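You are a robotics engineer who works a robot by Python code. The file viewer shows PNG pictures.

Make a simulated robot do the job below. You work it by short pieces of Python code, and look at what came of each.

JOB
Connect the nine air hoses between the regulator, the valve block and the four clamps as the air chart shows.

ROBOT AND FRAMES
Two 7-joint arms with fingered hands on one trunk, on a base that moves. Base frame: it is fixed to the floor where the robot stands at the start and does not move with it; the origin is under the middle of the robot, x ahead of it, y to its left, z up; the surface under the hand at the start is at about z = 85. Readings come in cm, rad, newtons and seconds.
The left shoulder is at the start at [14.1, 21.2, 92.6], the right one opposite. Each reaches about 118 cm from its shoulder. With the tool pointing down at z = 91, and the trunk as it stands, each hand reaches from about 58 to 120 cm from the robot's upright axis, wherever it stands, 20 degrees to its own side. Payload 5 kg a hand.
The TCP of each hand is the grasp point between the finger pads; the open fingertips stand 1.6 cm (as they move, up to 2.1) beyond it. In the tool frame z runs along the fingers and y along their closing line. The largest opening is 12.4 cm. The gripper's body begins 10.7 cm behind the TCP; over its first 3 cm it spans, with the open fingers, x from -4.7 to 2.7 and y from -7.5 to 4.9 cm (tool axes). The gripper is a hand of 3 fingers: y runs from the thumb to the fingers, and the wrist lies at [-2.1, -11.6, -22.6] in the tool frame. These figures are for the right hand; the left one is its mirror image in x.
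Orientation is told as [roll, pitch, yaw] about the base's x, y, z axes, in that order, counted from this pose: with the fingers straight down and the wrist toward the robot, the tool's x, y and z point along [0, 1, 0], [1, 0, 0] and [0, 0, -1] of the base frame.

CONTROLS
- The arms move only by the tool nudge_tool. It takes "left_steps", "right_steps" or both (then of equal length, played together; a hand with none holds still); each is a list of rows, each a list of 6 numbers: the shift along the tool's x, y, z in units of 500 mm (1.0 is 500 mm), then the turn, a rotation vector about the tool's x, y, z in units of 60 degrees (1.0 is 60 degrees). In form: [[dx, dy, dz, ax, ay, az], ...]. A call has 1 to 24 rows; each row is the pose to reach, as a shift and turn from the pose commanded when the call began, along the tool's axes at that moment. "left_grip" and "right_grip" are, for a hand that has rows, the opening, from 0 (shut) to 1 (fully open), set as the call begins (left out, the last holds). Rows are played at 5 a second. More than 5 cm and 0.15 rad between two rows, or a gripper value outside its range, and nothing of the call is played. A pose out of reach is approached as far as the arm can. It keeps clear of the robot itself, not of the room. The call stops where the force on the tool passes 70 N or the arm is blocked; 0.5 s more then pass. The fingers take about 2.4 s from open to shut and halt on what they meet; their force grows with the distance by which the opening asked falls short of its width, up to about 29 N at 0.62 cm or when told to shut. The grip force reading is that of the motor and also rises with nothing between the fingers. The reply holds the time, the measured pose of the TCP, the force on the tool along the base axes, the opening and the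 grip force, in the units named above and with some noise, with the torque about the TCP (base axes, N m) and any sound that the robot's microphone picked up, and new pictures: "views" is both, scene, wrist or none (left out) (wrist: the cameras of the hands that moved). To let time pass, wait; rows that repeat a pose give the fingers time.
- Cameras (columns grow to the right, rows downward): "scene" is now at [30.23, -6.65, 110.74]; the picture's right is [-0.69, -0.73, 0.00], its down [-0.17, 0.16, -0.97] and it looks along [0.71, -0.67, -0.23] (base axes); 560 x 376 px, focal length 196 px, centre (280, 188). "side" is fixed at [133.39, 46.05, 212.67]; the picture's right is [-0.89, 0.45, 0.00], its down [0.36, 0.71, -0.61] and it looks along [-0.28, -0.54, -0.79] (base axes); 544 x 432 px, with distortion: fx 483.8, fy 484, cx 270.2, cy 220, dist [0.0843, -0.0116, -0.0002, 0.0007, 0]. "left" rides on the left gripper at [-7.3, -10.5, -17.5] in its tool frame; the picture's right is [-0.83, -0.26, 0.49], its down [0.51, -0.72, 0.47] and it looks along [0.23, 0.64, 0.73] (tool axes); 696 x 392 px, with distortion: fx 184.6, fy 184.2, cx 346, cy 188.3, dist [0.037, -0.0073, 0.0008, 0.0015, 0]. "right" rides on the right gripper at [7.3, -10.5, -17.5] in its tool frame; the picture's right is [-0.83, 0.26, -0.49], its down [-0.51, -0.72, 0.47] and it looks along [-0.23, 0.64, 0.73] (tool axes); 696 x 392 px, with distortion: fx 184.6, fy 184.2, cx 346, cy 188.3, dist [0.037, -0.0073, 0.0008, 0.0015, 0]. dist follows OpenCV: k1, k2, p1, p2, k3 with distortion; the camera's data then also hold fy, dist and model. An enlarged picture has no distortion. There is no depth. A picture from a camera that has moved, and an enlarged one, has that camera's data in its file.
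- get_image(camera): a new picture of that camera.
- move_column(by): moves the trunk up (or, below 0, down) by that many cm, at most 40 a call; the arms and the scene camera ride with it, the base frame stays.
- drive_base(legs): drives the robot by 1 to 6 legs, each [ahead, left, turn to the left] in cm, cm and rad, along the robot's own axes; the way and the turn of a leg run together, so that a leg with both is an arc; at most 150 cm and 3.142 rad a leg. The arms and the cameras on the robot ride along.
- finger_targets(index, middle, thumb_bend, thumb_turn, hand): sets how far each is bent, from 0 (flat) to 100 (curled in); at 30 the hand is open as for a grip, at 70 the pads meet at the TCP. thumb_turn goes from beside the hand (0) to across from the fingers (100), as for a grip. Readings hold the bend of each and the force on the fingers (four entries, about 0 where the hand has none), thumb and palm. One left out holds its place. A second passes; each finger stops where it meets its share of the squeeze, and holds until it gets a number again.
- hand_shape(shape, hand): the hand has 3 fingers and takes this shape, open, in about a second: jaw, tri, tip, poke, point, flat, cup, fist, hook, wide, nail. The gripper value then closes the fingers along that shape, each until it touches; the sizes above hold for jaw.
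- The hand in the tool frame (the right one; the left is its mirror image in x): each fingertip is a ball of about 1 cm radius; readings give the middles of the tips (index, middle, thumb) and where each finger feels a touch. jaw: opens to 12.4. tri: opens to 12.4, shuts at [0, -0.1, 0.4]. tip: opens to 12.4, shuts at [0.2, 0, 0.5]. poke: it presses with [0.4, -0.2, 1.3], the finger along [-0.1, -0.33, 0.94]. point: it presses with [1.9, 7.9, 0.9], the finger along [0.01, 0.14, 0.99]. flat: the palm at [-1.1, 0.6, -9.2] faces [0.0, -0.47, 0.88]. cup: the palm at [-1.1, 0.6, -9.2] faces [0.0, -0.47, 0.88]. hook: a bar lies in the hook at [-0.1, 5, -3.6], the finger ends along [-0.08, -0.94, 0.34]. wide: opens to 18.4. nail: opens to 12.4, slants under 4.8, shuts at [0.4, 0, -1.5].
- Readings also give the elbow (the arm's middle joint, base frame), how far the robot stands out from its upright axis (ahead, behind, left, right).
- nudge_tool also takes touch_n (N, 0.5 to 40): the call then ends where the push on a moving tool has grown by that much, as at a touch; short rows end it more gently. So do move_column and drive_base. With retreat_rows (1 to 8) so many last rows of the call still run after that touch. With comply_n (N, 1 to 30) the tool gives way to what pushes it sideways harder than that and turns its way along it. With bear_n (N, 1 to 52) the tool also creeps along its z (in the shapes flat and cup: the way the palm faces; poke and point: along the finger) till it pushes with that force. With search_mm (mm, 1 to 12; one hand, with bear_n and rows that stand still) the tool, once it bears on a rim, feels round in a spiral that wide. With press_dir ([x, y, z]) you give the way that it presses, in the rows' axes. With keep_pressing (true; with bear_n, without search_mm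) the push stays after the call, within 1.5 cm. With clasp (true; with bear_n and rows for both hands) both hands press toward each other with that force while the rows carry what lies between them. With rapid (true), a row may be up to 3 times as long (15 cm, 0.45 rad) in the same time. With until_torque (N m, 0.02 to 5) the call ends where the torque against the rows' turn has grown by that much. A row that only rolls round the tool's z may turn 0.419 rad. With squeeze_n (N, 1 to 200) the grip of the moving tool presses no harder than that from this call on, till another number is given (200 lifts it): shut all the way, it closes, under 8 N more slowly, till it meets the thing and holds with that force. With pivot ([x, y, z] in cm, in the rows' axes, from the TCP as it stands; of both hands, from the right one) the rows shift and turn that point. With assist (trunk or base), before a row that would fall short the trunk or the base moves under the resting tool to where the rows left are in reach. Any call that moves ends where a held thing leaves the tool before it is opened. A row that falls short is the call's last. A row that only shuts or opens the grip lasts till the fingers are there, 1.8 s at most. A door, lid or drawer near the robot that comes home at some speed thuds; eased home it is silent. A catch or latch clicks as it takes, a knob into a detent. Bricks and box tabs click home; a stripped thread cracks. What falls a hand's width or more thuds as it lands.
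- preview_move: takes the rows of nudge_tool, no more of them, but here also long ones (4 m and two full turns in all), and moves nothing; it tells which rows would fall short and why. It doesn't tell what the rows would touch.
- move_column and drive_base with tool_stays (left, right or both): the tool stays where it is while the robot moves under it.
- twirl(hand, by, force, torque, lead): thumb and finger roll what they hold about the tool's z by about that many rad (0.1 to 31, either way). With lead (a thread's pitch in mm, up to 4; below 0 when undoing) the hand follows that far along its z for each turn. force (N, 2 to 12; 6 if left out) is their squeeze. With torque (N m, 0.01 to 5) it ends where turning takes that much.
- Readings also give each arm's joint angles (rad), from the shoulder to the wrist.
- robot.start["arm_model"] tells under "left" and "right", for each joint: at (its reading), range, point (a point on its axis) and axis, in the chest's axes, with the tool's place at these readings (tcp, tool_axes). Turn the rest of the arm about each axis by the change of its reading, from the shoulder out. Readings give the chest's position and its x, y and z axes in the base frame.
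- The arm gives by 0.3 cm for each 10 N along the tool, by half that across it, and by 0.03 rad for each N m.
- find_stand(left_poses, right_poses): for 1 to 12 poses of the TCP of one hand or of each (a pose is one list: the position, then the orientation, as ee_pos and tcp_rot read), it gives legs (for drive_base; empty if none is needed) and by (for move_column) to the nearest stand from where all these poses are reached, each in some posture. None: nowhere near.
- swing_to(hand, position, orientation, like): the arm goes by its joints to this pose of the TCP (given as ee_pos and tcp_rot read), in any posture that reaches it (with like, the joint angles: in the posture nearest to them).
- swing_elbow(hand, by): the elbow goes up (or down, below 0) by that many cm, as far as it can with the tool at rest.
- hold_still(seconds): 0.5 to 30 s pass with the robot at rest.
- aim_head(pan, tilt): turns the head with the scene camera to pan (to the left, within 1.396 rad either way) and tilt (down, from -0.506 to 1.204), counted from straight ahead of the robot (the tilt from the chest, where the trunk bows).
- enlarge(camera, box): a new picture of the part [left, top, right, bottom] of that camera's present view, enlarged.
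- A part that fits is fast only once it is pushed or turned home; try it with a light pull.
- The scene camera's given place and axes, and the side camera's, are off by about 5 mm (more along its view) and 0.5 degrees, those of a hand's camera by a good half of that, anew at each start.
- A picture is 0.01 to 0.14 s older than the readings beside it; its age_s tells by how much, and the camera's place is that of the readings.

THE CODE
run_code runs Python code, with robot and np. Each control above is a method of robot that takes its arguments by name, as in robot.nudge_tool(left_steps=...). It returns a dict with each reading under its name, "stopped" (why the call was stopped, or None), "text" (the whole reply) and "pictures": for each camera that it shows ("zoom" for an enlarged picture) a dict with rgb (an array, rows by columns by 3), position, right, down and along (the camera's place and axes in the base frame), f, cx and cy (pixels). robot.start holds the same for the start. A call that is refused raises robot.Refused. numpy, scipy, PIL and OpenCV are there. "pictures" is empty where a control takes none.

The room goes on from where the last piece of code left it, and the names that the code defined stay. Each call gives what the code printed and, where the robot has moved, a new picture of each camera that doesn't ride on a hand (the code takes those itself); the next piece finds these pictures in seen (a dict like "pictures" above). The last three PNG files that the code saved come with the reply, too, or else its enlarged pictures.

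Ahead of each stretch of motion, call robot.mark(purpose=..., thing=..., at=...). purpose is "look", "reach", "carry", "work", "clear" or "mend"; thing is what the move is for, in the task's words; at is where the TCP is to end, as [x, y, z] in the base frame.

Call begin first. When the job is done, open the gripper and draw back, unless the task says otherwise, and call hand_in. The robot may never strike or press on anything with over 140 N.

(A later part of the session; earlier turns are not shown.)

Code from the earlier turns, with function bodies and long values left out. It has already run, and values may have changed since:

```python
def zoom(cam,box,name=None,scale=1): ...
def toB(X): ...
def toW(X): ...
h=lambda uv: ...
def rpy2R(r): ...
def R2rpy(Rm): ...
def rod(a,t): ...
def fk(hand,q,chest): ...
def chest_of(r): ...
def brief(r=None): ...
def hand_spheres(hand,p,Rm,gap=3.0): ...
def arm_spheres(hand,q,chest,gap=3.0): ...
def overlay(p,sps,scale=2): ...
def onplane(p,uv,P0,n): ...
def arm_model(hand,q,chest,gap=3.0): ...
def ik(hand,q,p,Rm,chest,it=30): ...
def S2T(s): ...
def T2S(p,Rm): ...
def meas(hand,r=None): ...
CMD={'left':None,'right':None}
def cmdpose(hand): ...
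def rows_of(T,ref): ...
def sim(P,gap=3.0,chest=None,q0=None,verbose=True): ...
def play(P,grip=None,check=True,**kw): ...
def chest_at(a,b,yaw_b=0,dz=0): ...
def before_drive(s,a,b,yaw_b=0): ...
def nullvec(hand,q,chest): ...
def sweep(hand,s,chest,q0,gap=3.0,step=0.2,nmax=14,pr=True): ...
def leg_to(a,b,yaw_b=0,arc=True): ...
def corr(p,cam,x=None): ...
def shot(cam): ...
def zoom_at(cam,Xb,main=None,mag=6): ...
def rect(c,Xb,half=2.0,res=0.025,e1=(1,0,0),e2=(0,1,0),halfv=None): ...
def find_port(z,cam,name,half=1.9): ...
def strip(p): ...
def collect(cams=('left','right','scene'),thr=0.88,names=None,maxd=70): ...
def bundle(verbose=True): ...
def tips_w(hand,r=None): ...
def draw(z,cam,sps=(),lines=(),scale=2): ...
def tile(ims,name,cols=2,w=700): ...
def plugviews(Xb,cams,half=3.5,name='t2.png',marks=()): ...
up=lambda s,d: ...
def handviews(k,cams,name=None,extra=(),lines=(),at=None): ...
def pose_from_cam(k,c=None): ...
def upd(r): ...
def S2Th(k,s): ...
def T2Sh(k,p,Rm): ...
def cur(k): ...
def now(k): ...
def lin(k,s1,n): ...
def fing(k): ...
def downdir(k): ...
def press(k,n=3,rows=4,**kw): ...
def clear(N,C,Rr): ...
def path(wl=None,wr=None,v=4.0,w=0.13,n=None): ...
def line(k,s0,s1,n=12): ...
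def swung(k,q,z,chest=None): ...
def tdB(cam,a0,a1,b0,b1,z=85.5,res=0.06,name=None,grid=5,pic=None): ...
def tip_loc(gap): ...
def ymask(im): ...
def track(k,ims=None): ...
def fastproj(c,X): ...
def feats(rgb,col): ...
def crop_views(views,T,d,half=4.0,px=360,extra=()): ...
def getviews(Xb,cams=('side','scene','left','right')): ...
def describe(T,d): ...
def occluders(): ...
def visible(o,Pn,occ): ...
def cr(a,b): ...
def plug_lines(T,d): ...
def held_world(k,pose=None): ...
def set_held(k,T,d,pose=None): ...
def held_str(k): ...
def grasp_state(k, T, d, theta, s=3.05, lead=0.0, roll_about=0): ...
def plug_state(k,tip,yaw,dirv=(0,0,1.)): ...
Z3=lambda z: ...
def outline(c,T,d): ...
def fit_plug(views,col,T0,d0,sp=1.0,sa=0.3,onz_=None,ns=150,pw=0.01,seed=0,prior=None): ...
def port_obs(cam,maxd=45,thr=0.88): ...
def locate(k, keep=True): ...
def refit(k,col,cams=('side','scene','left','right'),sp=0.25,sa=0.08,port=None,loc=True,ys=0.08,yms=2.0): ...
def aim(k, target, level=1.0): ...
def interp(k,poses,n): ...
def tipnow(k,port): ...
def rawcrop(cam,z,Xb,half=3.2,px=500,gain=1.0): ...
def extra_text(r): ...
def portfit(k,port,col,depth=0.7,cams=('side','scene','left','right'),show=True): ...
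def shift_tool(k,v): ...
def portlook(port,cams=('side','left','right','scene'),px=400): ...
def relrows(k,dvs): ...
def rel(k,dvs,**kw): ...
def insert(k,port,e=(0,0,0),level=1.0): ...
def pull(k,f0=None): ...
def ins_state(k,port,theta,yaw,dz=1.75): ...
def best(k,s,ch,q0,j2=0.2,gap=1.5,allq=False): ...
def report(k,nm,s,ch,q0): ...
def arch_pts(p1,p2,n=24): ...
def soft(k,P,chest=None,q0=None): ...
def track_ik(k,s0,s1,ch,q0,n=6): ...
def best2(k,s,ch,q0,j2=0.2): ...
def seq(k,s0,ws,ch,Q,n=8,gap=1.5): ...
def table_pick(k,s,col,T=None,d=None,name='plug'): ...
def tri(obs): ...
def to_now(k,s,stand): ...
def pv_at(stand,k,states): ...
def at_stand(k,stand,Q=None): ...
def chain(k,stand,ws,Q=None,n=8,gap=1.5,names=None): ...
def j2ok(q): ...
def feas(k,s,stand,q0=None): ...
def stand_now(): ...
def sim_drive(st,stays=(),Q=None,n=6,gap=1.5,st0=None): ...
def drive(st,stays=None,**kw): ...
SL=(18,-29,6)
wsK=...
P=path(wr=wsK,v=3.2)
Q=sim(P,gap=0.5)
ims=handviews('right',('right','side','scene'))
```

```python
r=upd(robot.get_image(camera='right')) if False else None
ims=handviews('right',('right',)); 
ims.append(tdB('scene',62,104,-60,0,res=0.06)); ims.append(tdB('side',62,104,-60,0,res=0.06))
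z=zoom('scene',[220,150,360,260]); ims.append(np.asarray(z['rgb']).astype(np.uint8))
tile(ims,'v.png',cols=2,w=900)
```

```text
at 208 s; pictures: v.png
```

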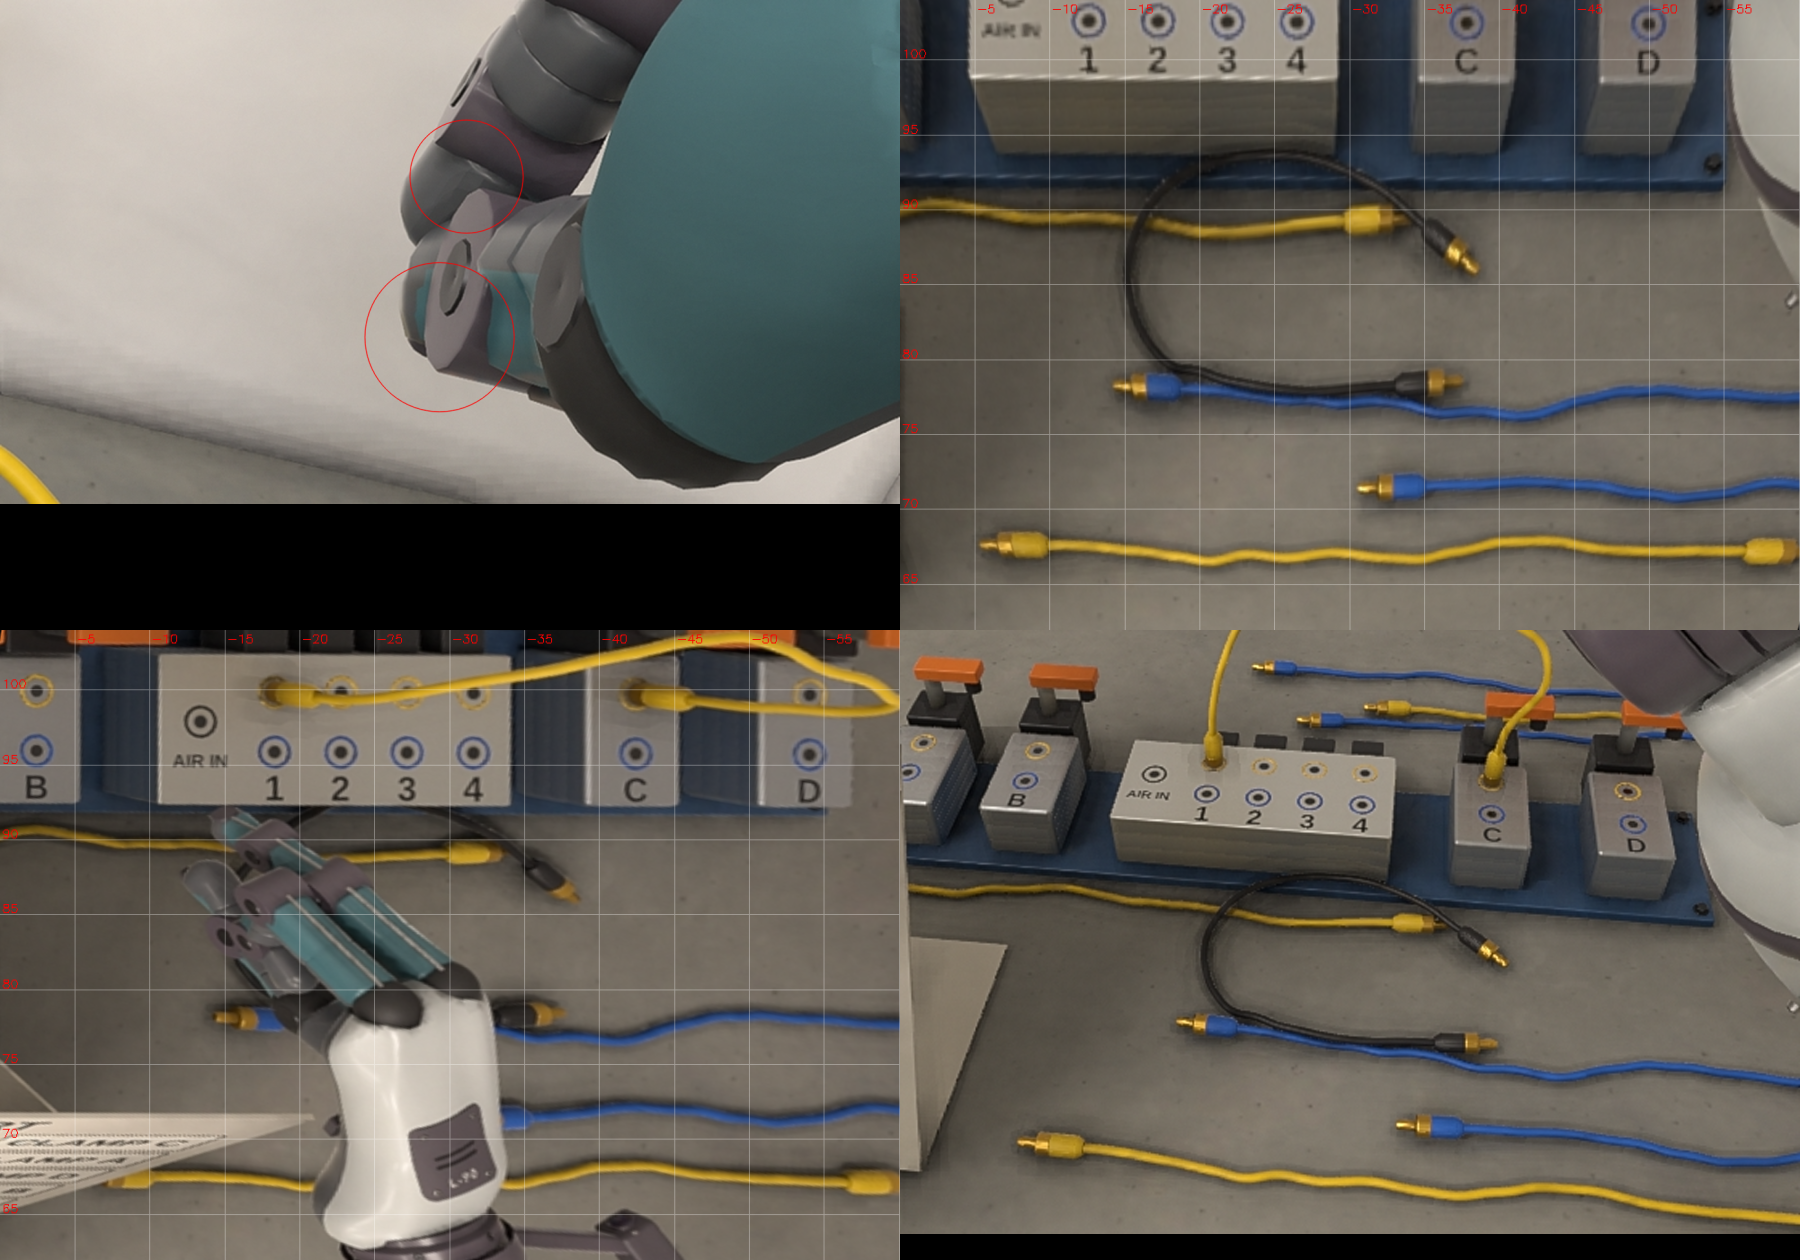

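```python
v=getviews(np.array([87.6,-36.3,86]),('side','scene'))
T,d,sc=fit_plug(v,'k',np.array([86.0,-38.3,85.7]),np.array([0.62,0.78,0.1]),sp=0.5,sa=0.15,ns=200); print(describe(T,d),sc); ims=crop_views(v,T,d,px=400); K1=(T,d)
v=getviews(np.array([78.6,-35.5,86]),('side','scene'))
T,d,sc=fit_plug(v,'k',np.array([78.6,-37.6,85.78]),np.array([0,1.,0]),sp=0.5,sa=0.15,ns=200,onz_=85.78); print(describe(T,d),sc); ims+=crop_views(v,T,d,px=400); K2=(T,d)
tile(ims,'v.png',cols=4,w=450)
C=K1[0]+3.2*K1[1]; yw=np.degrees(np.arctan2(K1[1][1],K1[1][0]))-90; print(C,yw)
chain('right',stand_now(),[[87,-36,100,5,-12,yw*0.8],[C[0],C[1],86.8,5,-3,yw],[84.5,-44,86.7,0,-3,-20],[84,-60,86.5,-35,-3,0],[84,-60,86,-58,-3,0]],gap=2.4)
```

```text
tip [ 85.98 -38.48  85.39] dir [0.59 0.8  0.12] elev 7.0 az 53.7 side 0.16/0.72 scene 0.32/0.88
tip [ 78.44 -37.35  85.78] dir [-0.1  1.   0. ] elev 0.0 az 95.7 side 0.10/0.85 scene 0.33/0.85
[ 87.86 -35.92  85.78] -36.27299204164506
   r [ 87 -36 100   5 -12 -29] near 6.8 el2 table | chart 22.6 | e0.0 lim0.10 q [ 0.78  0.4  -0.63  2.11 -0.16 -1.9   1.14] el [ 51 -64  96]
   r [ 88 -36  87   5  -3 -36] near 0.9 PIP blkC | chart 21.8 | e0.0 lim0.12 q [ 0.67  0.35 -0.6   1.91 -0.15 -1.78  1.28] el [ 46 -62  93]
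   r [ 84 -44  87   0  -3 -20] near 1.2 PIP blkC | chart 23.4 | e0.0 lim0.24 q [ 0.58  0.57 -0.54  2.05  0.05 -1.63  1.06] el [ 42 -72  96]
   r [ 84 -60  86 -35  -3   0] near 3.0 imid table | chart 32.0 | e0.0 lim0.34 q [ 0.64  0.85 -0.72  2.03 -0.02 -1.62  0.66] el [ 43 -82 104]
   r [ 84 -60  86 -58  -3   0] near 1.6 imid table | chart 36.1 | e0.0 lim0.19 q [ 0.74  0.75 -0.95  1.91 -0.35 -1.82  0.51] el [ 46 -78 102]
at 208 s; pictures: v.png
```

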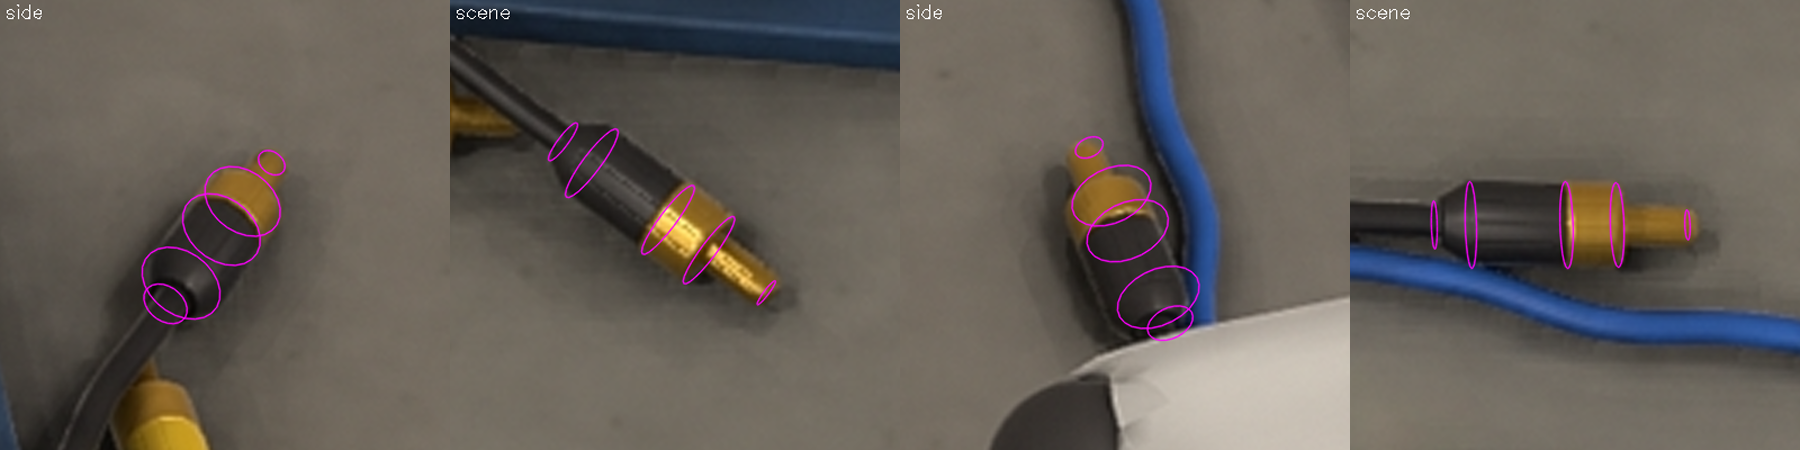

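```python
P=path(wr=[[86.8,-36,104,6,-16,-28],[87.7,-35.9,92,5,-4,-36],[C[0]-0.05,C[1]+0.03,87.1,5,-3,-36]],v=4.0)
robot.mark(purpose='mend',thing='black hose plug',at=P['right'][-1][0].tolist())
r=play(P,grip={'right':0.2}); fing('right')
ims=handviews('right',('side','right'))
r=press('right',n=3,rows=4,right_grip=0,squeeze_n=6); brief(); fing('right')
ims+=handviews('right',('side','right')); tile(ims,'v.png',cols=2,w=700)
```

```text
right S [ 87.84 -35.57  87.     5.1   -3.21 -36.05] gap 2.47 grip 0.1 tips [0.26, 2.26, 0.49] [-0.04, -2.27, 0.41] ff 0.0 0.0 touch None F [0.0, 0.5, 0.5]
t 213.1 stopped None base [9.38, -33.08, -0.194] chest [10.79, -33.54, 134.69] bow 15.4
  left tcpB [ 94.64   8.61 116.55] F [0.5, 0.7, -0.8] gap 2.53 grip 0.0 elbowB [ 38.97  20.68 100.24] q [ 0.76  0.61 -0.37  2.07 -0.2  -1.2   0.89]
  right tcpB [ 87.54 -35.98  87.4 ] F [0.5, -0.2, 2.7] gap 0.3 grip 5.2 elbowB [ 46.41 -61.7   92.98] q [ 0.67  0.34 -0.6   1.91 -0.16 -1.78  1.28]
right S [ 87.65 -35.7   86.92   5.21  -3.44 -36.05] gap 0.3 grip 5.2 tips [0.3, 1.09, 0.48] [-0.02, -1.01, 0.36] ff 4.2 4.3 touch [[0.31, 0.51, 1.07], None, [0.04, -0.39, 1.0]] F [0.15, -0.18, 2.81]
at 213 s; pictures: scene, side, v.png
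```

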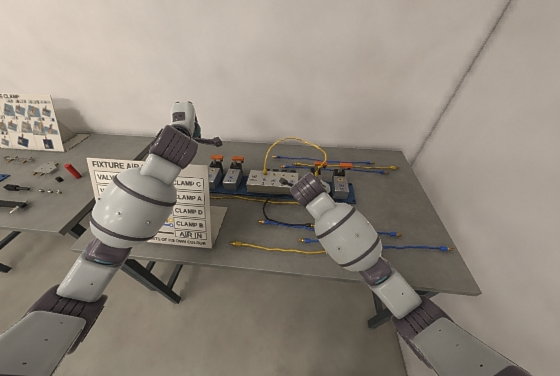

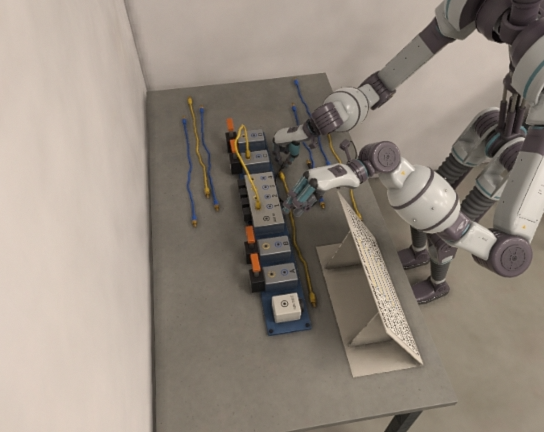

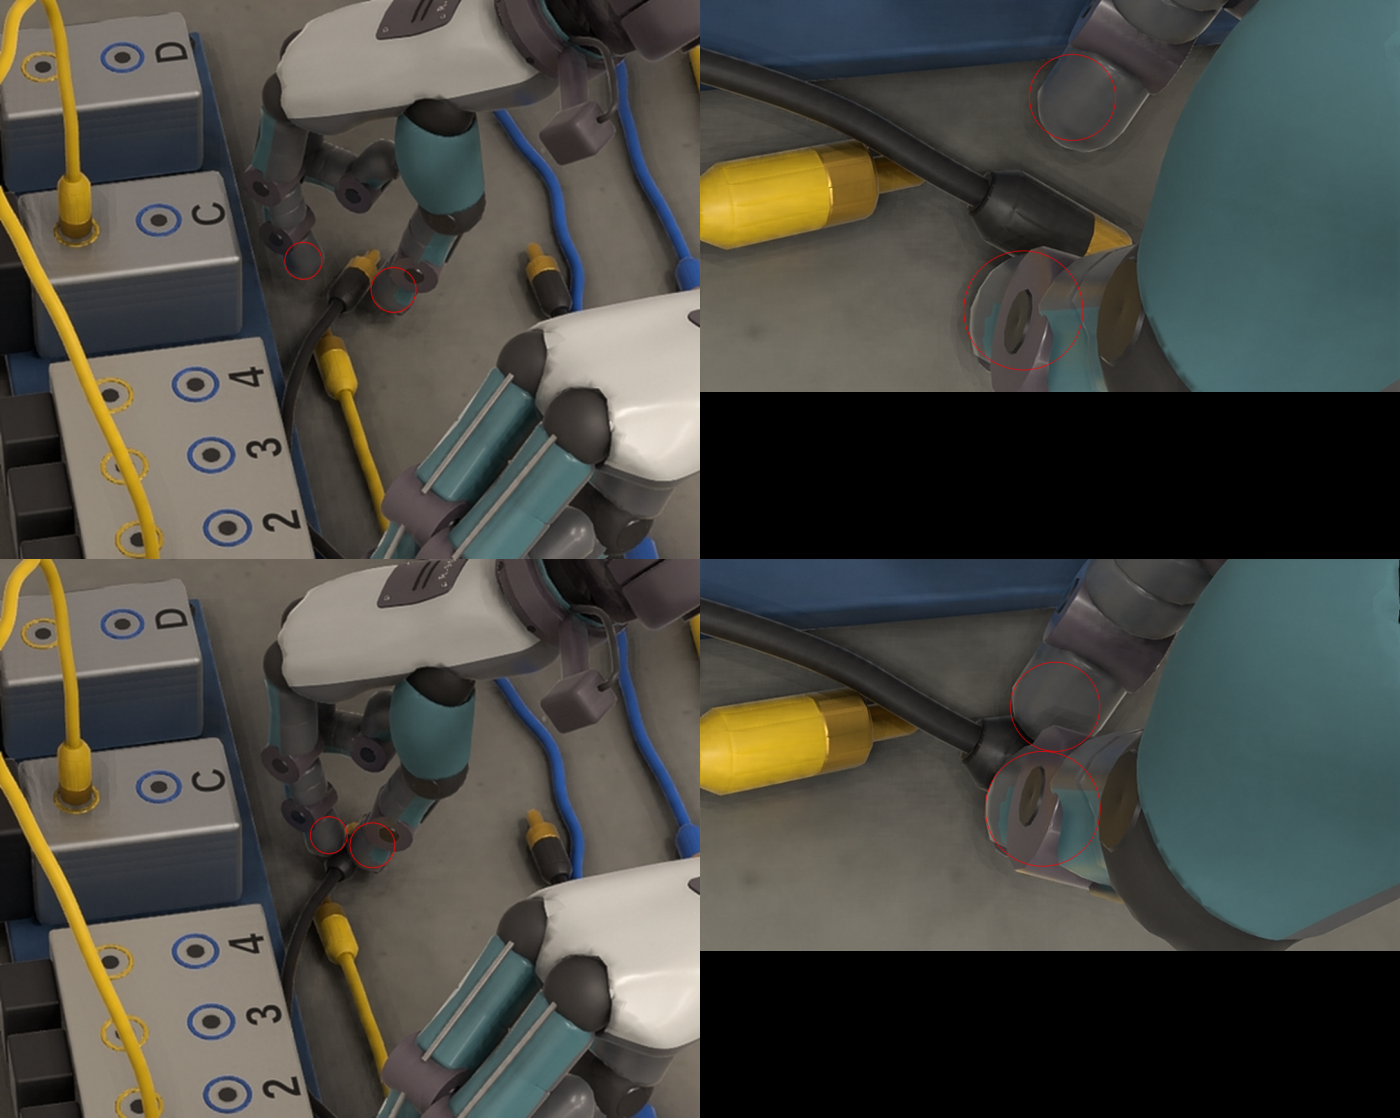

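```python
z=now('right')[2]
P=path(wr=[[85.2,-40,z-0.15,3,-3,-26],[84.2,-48,z-0.2,-8,-3,-8],[84.2,-62,z-0.35,-28,-3,0]],v=2.6); Q=sim(P,gap=0.5)
robot.mark(purpose='mend',thing='black hose, slid into the free lane',at=P['right'][-1][0].tolist())
r=play(P); brief(); fing('right')
ims=handviews('right',('side','right')); ims.append(tdB('scene',62,104,-70,0,res=0.08)); ims.append(tdB('side',62,104,-70,0,res=0.08)); tile(ims,'v.png',cols=2,w=800)
```

```text
sim right N 12 | near 1.9 PIP blkC 0 | chart 22.8 cam 0 | ikerr 0.00 lim 0.24 q [ 0.57  0.9  -0.62  2.04  0.09 -1.5   0.68] elbow [ 40.31 -84.57 105.28]
 arms apart 20.5 cam cam 0
t 215.9 stopped None base [9.38, -33.08, -0.194] chest [10.65, -33.31, 134.61] bow 15.2
  left tcpB [ 94.62   8.66 116.55] F [-0.5, -0.4, 0.6] gap 2.53 grip 0.0 elbowB [ 38.9   20.42 100.43] q [ 0.76  0.6  -0.37  2.07 -0.2  -1.19  0.89]
  right tcpB [ 84.24 -61.66  87.39] F [0.8, 1.6, 5.7] gap 0.09 grip 5.0 elbowB [ 40.51 -84.18 105.3 ] q [ 0.57  0.9  -0.61  2.04  0.1  -1.5   0.68]
right S [ 84.16 -61.67  86.83 -27.96  -2.69  -0.01] gap 0.09 grip 5.0 tips [0.42, 0.97, 0.56] [-0.08, -0.88, 0.26] ff 4.1 5.9 touch [[0.52, 0.39, 0.83], None, [0.29, -0.53, 1.01]] F [0.8, 1.6, 5.7]
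at 217 s; pictures: scene, side, v.png
```

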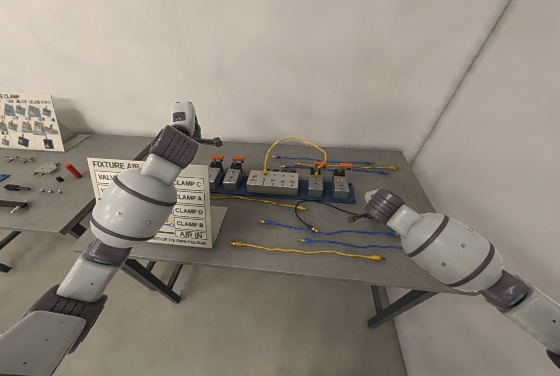

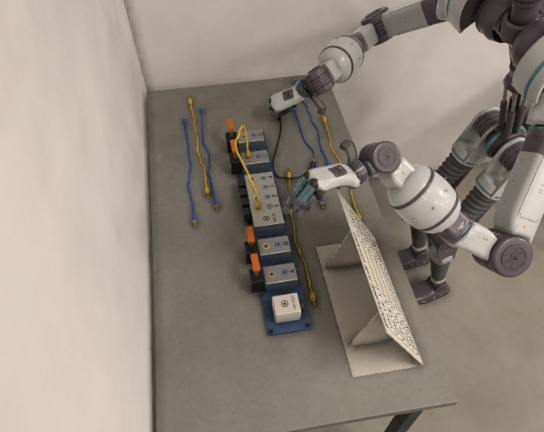

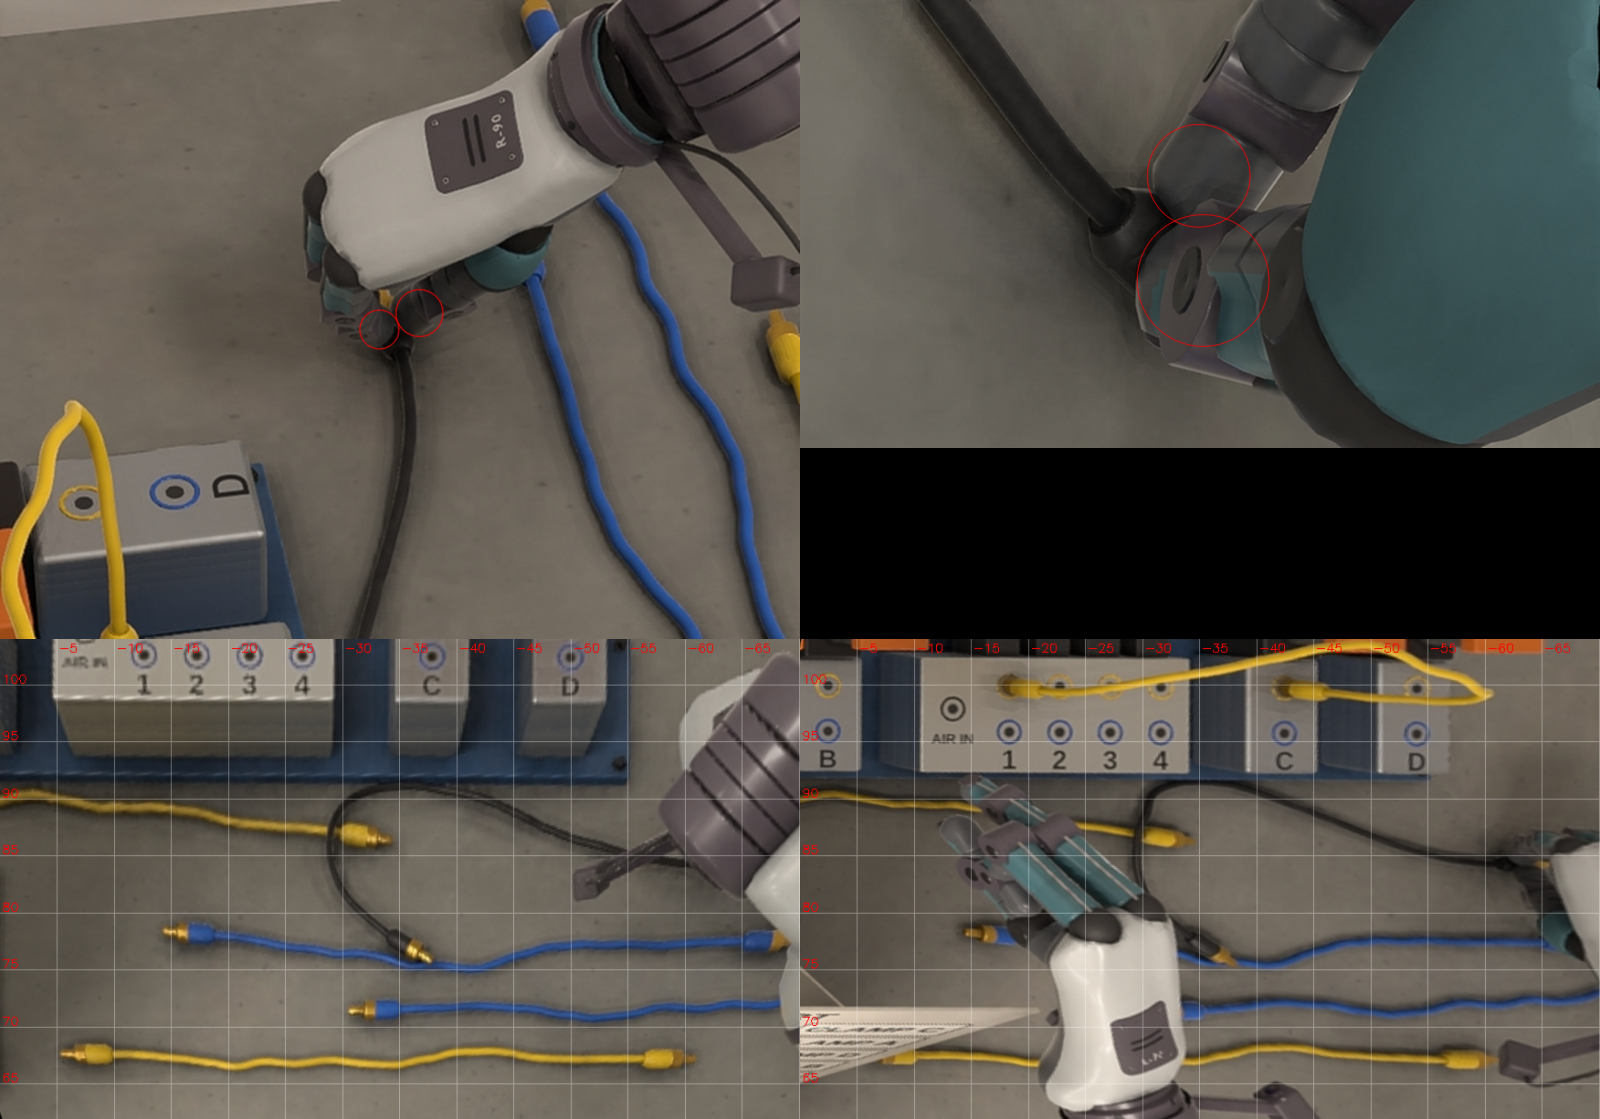

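```python
s0=now('right'); CMD['right']=None
P={'right':[S2Th('right',s0+np.array([0,0,0.3,0,0,0]))]+line('right',s0+np.array([0,0,0.45,0,0,0]),[s0[0],s0[1]+0.1,87.5,-58,-3,2],5)}
robot.mark(purpose='reach',thing='black hose plug',at=P['right'][-1][0].tolist())
r=play(P,grip={'right':0.21}); brief(); fing('right')
T0=np.array([84.2,-64.6,85.78]); v=getviews(T0+np.array([0,2,0]),('right','side','scene'))
vv=[x for x in v if x[0]=='right']
T,d,sc=fit_plug(vv,'k',T0,np.array([-0.05,1.,0]),sp=0.5,sa=0.12,ns=200,onz_=85.78,pw=0.005); print(describe(T,d),sc); ims=crop_views(v,T,d,px=500); tile(ims,'v.png',cols=3,w=550)
```

```text
t 218.6 stopped None base [9.38, -33.07, -0.194] chest [10.87, -33.46, 134.68] bow 15.3
  left tcpB [ 94.7    8.74 116.47] F [0.2, -1.2, -0.3] gap 2.53 grip 0.1 elbowB [ 39.44  20.86 100.45] q [ 0.76  0.6  -0.37  2.07 -0.2  -1.2   0.89]
  right tcpB [ 84.5  -61.42  87.66] F [-0.4, -0.3, 0.1] gap 2.77 grip 0.1 elbowB [ 45.15 -79.86 102.89] q [ 0.72  0.78 -0.91  1.94 -0.33 -1.77  0.47]
right S [ 84.43 -61.72  87.18 -57.87  -2.64   1.93] gap 2.77 grip 0.1 tips [0.23, 2.34, 0.5] [-0.05, -2.39, 0.28] ff 0.0 0.1 touch None F [-0.4, -0.3, 0.1]
tip [ 83.02 -65.49  85.78] dir [0.32 0.95 0.  ] elev 0.0 az 71.3 right 0.18/0.54
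at 219 s; pictures: scene, side, v.png
```

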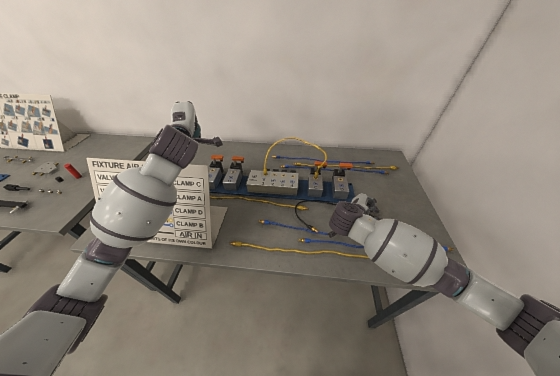

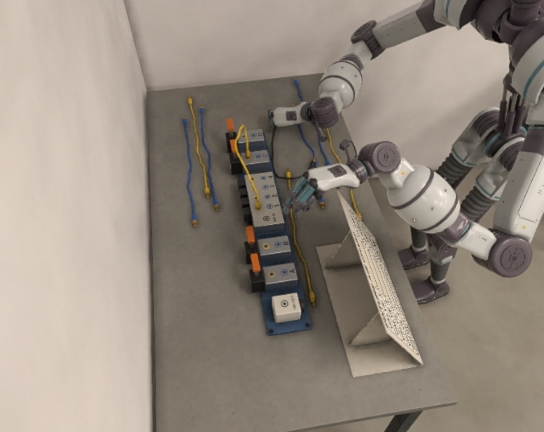

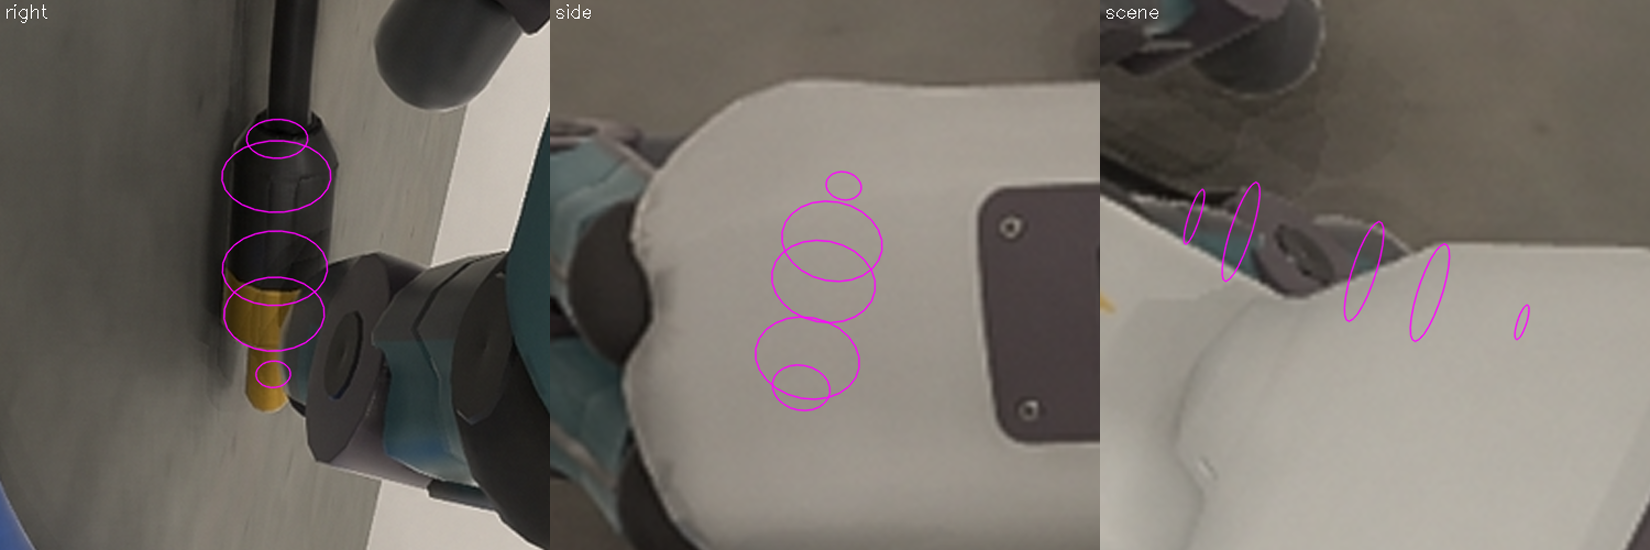

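```python
best_=None
for az,el in ((62,3),(55,5),(68,0)):
    d0=np.array([np.cos(np.radians(az)),np.sin(np.radians(az)),np.sin(np.radians(el))]); T0=np.array([84.0,-62.0,85.85])-3*d0
    T,d,sc=fit_plug(vv,'k',T0,d0,sp=0.6,sa=0.25,ns=250,pw=0.003); print(describe(T,d),sc,T+3.05*d); ims.append(crop_views(vv,T,d,px=500)[0])
ims=ims[-3:]; ims.append(tdB('side',76,96,-70,-25,res=0.05,grid=2)); ims.append(tdB('scene',76,96,-70,-25,res=0.05,grid=2)); tile(ims,'v.png',cols=3,w=620)
```

```text
tip [ 82.34 -64.83  85.98] dir [ 0.58  0.81 -0.06] elev -3.4 az 54.2 right 0.29/0.68 [ 84.12 -62.36  85.8 ]
tip [ 82.34 -64.83  85.98] dir [ 0.58  0.81 -0.06] elev -3.4 az 54.2 right 0.29/0.68 [ 84.12 -62.36  85.8 ]
tip [ 82.33 -64.8   85.99] dir [ 0.58  0.81 -0.06] elev -3.4 az 54.5 right 0.29/0.68 [ 84.1  -62.32  85.81]
at 219 s; pictures: v.png
```

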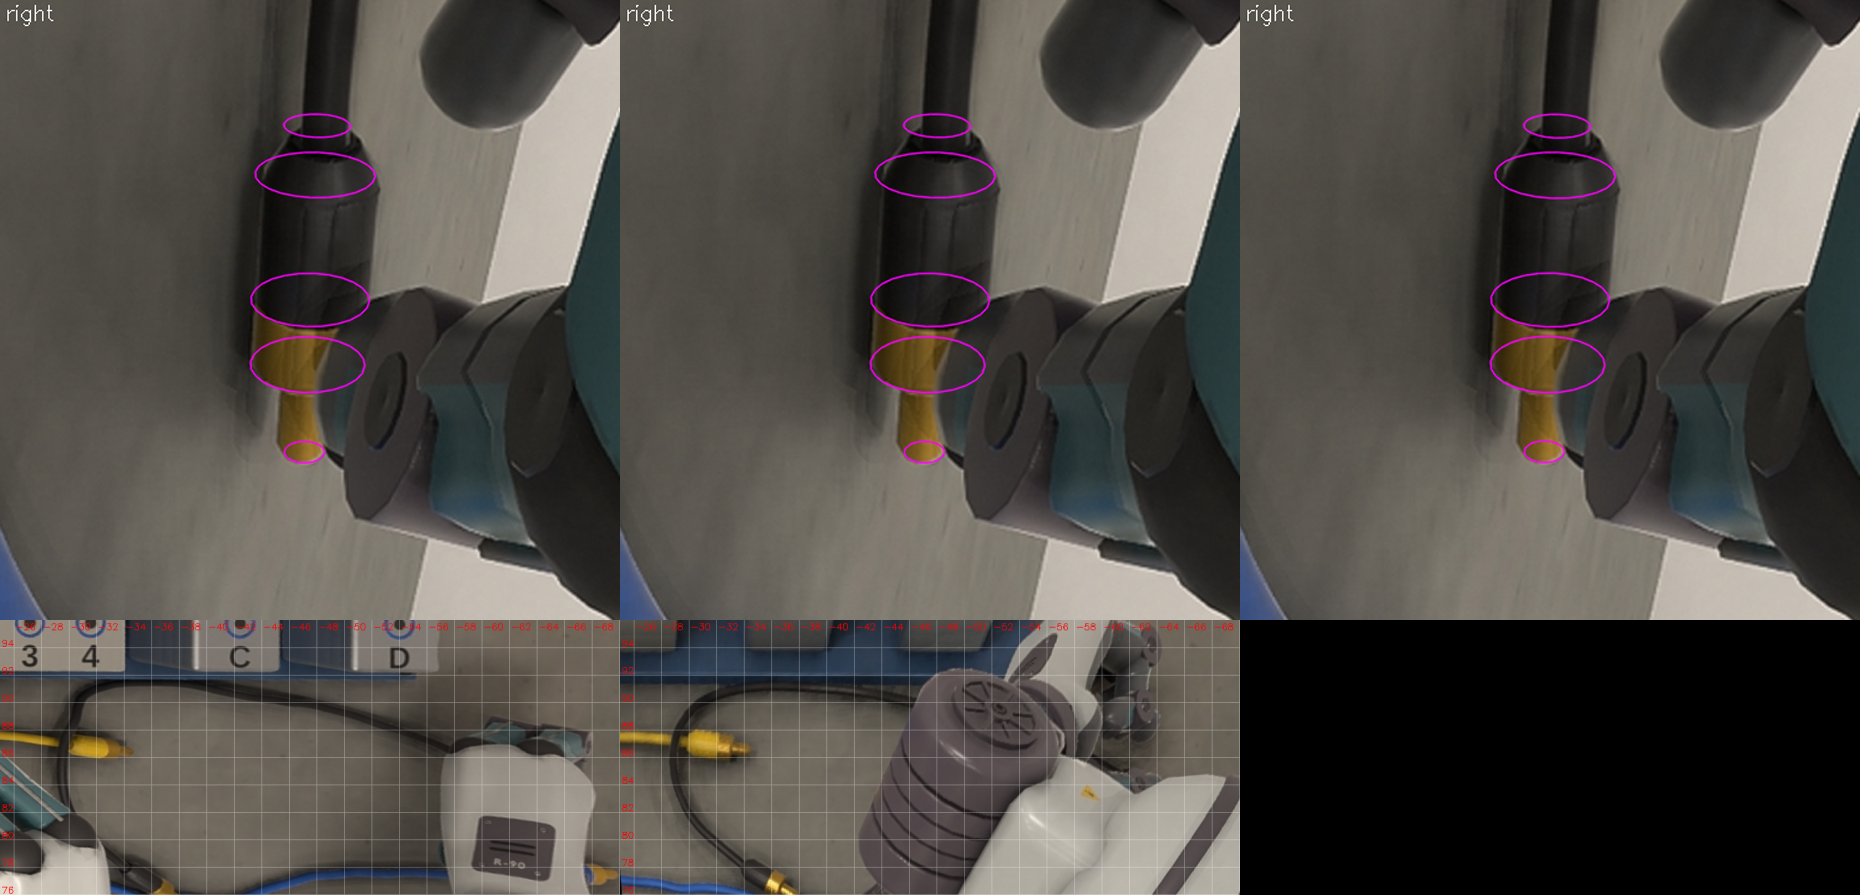

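```python
s=[84.05,-62.25,86.2,-58,-3,-29]
P=path(wr=[[84.1,-62.2,87.1,-58,-3,-25],s],v=2.0); Q=sim(P,gap=2.5)
print(robot.preview_move(right_steps=rows_of(P['right'],cmdpose('right')))['text'][:200])
```

```text
sim right N 7 | near 1.8 imid table 6 | chart 35.0 wr2 3 | ikerr 0.00 lim 0.02 q [ 0.63  0.38 -0.49  1.64 -0.72 -1.99  0.33] elbow [ 45.16 -63.69  93.25]
 arms apart 32.9 cam wr1 3
every row is in reach
right fingertips at the last pose, as now bent (base frame): [[63.8, -86.2, 86.0], [65.0, -81.0, 90.4], [60.6, -82.7, 86.1]]
at 219 s; pictures: scene, side
```

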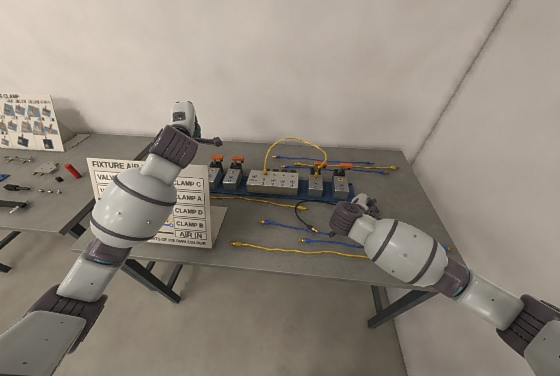

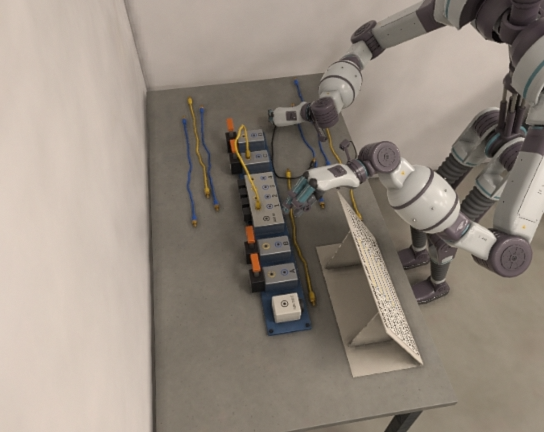

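```python
def still(k,n,**kw):
    r=upd(robot.nudge_tool(**{k+'_steps':[[0]*6]*n},**kw)); t=extra_text(r)
    if t: print('  >',t)
    return r
def pinch_table(k):
    press(k,n=4); fing(k)
    press(k,n=4,rows=3,squeeze_n=6,**{k+'_grip':0}); fing(k)
    rel(k,[Z3(0.5),Z3(1.1),Z3(1.6)]); fing(k)
def firm(k):
    still(k,4,squeeze_n=16,**{k+'_grip':0}); fing(k)
    still(k,4,squeeze_n=28,**{k+'_grip':0}); fing(k)
robot.mark(purpose='reach',thing='black hose plug',at=P['right'][-1][0].tolist())
r=play(P,grip={'right':0.2}); ims=handviews('right',('right',))
pinch_table('right'); ims+=handviews('right',('right',))
firm('right'); ims+=handviews('right',('right',)); tile(ims,'v.png',cols=3,w=620); brief()
```

```text
right S [ 84.2  -62.52  85.78 -58.21  -2.69 -28.83] gap 2.53 grip 0.0 tips [0.15, 2.15, 0.52] [-0.15, -2.31, 0.32] ff 0.4 2.9 touch [[0.75, 2.42, 1.63], None, [0.31, -2.82, 1.6]] F [0.37, 0.34, 3.03]
right S [ 84.15 -62.6   85.75 -58.21  -3.15 -28.89] gap 1.06 grip 6.2 tips [0.21, 1.34, 0.58] [0.04, -1.72, 0.35] ff 7.8 3.2 touch [[0.48, 1.29, 1.27], None, [0.21, -0.81, 0.35]] F [0.93, -0.97, 4.14]
right S [ 83.95 -62.65  87.16 -58.04  -2.69 -28.83] gap 0.79 grip 2.5 tips [0.22, 1.26, 0.68] [0.04, -1.72, 0.35] ff 3.2 3.3 touch [[0.38, 0.64, 0.7], None, [0.29, -0.94, 0.62]] F [0.1, -1.0, 0.1]
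right S [ 84.   -62.62  87.31 -58.1   -2.75 -28.78] gap 0.92 grip 6.7 tips [0.3, 1.16, 0.49] [0.04, -1.72, 0.35] ff 6.9 7.1 touch [[0.36, 0.53, 0.63], None, [0.26, -0.95, 0.37]] F [0.13, -0.1, -0.24]
right S [ 84.   -62.61  87.31 -58.1   -2.75 -28.78] gap 0.69 grip 13.1 tips [0.38, 1.25, 0.58] [0.0, -1.57, 0.31] ff 11.7 11.7 touch [[0.35, 0.63, 0.67], None, [0.21, -1.0, 0.52]] F [0.02, 0.27, -0.55]
t 226.5 stopped None base [9.38, -33.08, -0.194] chest [10.95, -33.4, 134.67] bow 15.4
  left tcpB [ 94.71   8.74 116.57] F [-0.7, -0.7, 0.9] gap 2.53 grip 0.0 elbowB [ 39.21  20.6  100.47] q [ 0.77  0.61 -0.37  2.07 -0.2  -1.2   0.89]
  right tcpB [ 84.21 -62.39  87.79] F [0.4, 0.3, -0.3] gap 0.69 grip 13.1 elbowB [ 44.57 -62.56  92.38] q [ 0.62  0.35 -0.43  1.67 -0.77 -1.97  0.27]
at 227 s; pictures: scene, side, v.png
```

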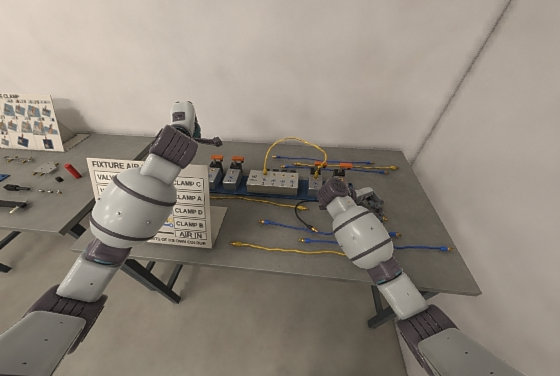

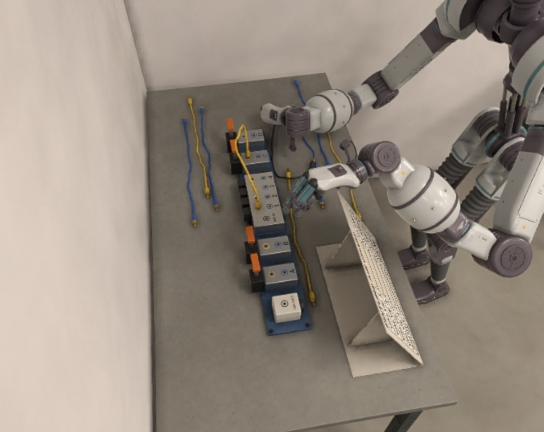

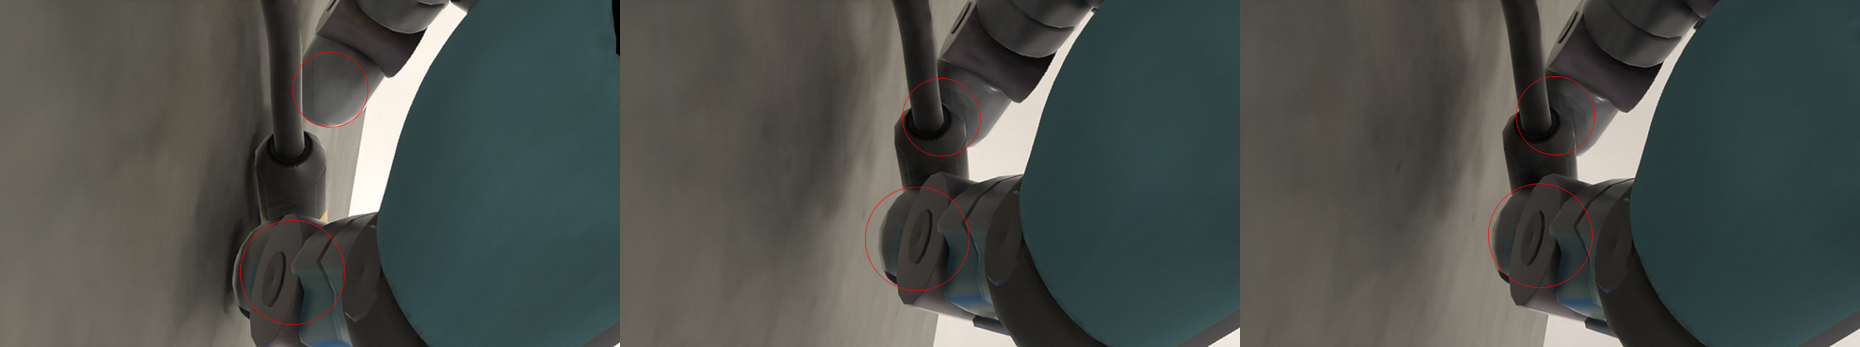

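```python
still('right',4,squeeze_n=200,right_grip=0); fing('right')
ims=ims[-1:]+handviews('right',('right',)); tile(ims,'v.png',cols=2,w=800)
def firm(k):
    still(k,3,squeeze_n=30,**{k+'_grip':0}); fing(k)
    still(k,3,squeeze_n=200,**{k+'_grip':0}); fing(k)
```

```text
right S [ 84.   -62.61  87.3  -58.1   -2.75 -28.78] gap 0.69 grip 13.0 tips [0.38, 1.25, 0.58] [0.0, -1.57, 0.31] ff 11.8 11.8 touch [[0.4, 0.62, 0.73], None, [0.27, -0.85, 0.52]] F [-0.26, 0.08, -0.14]
at 227 s; pictures: scene, side, v.png
```

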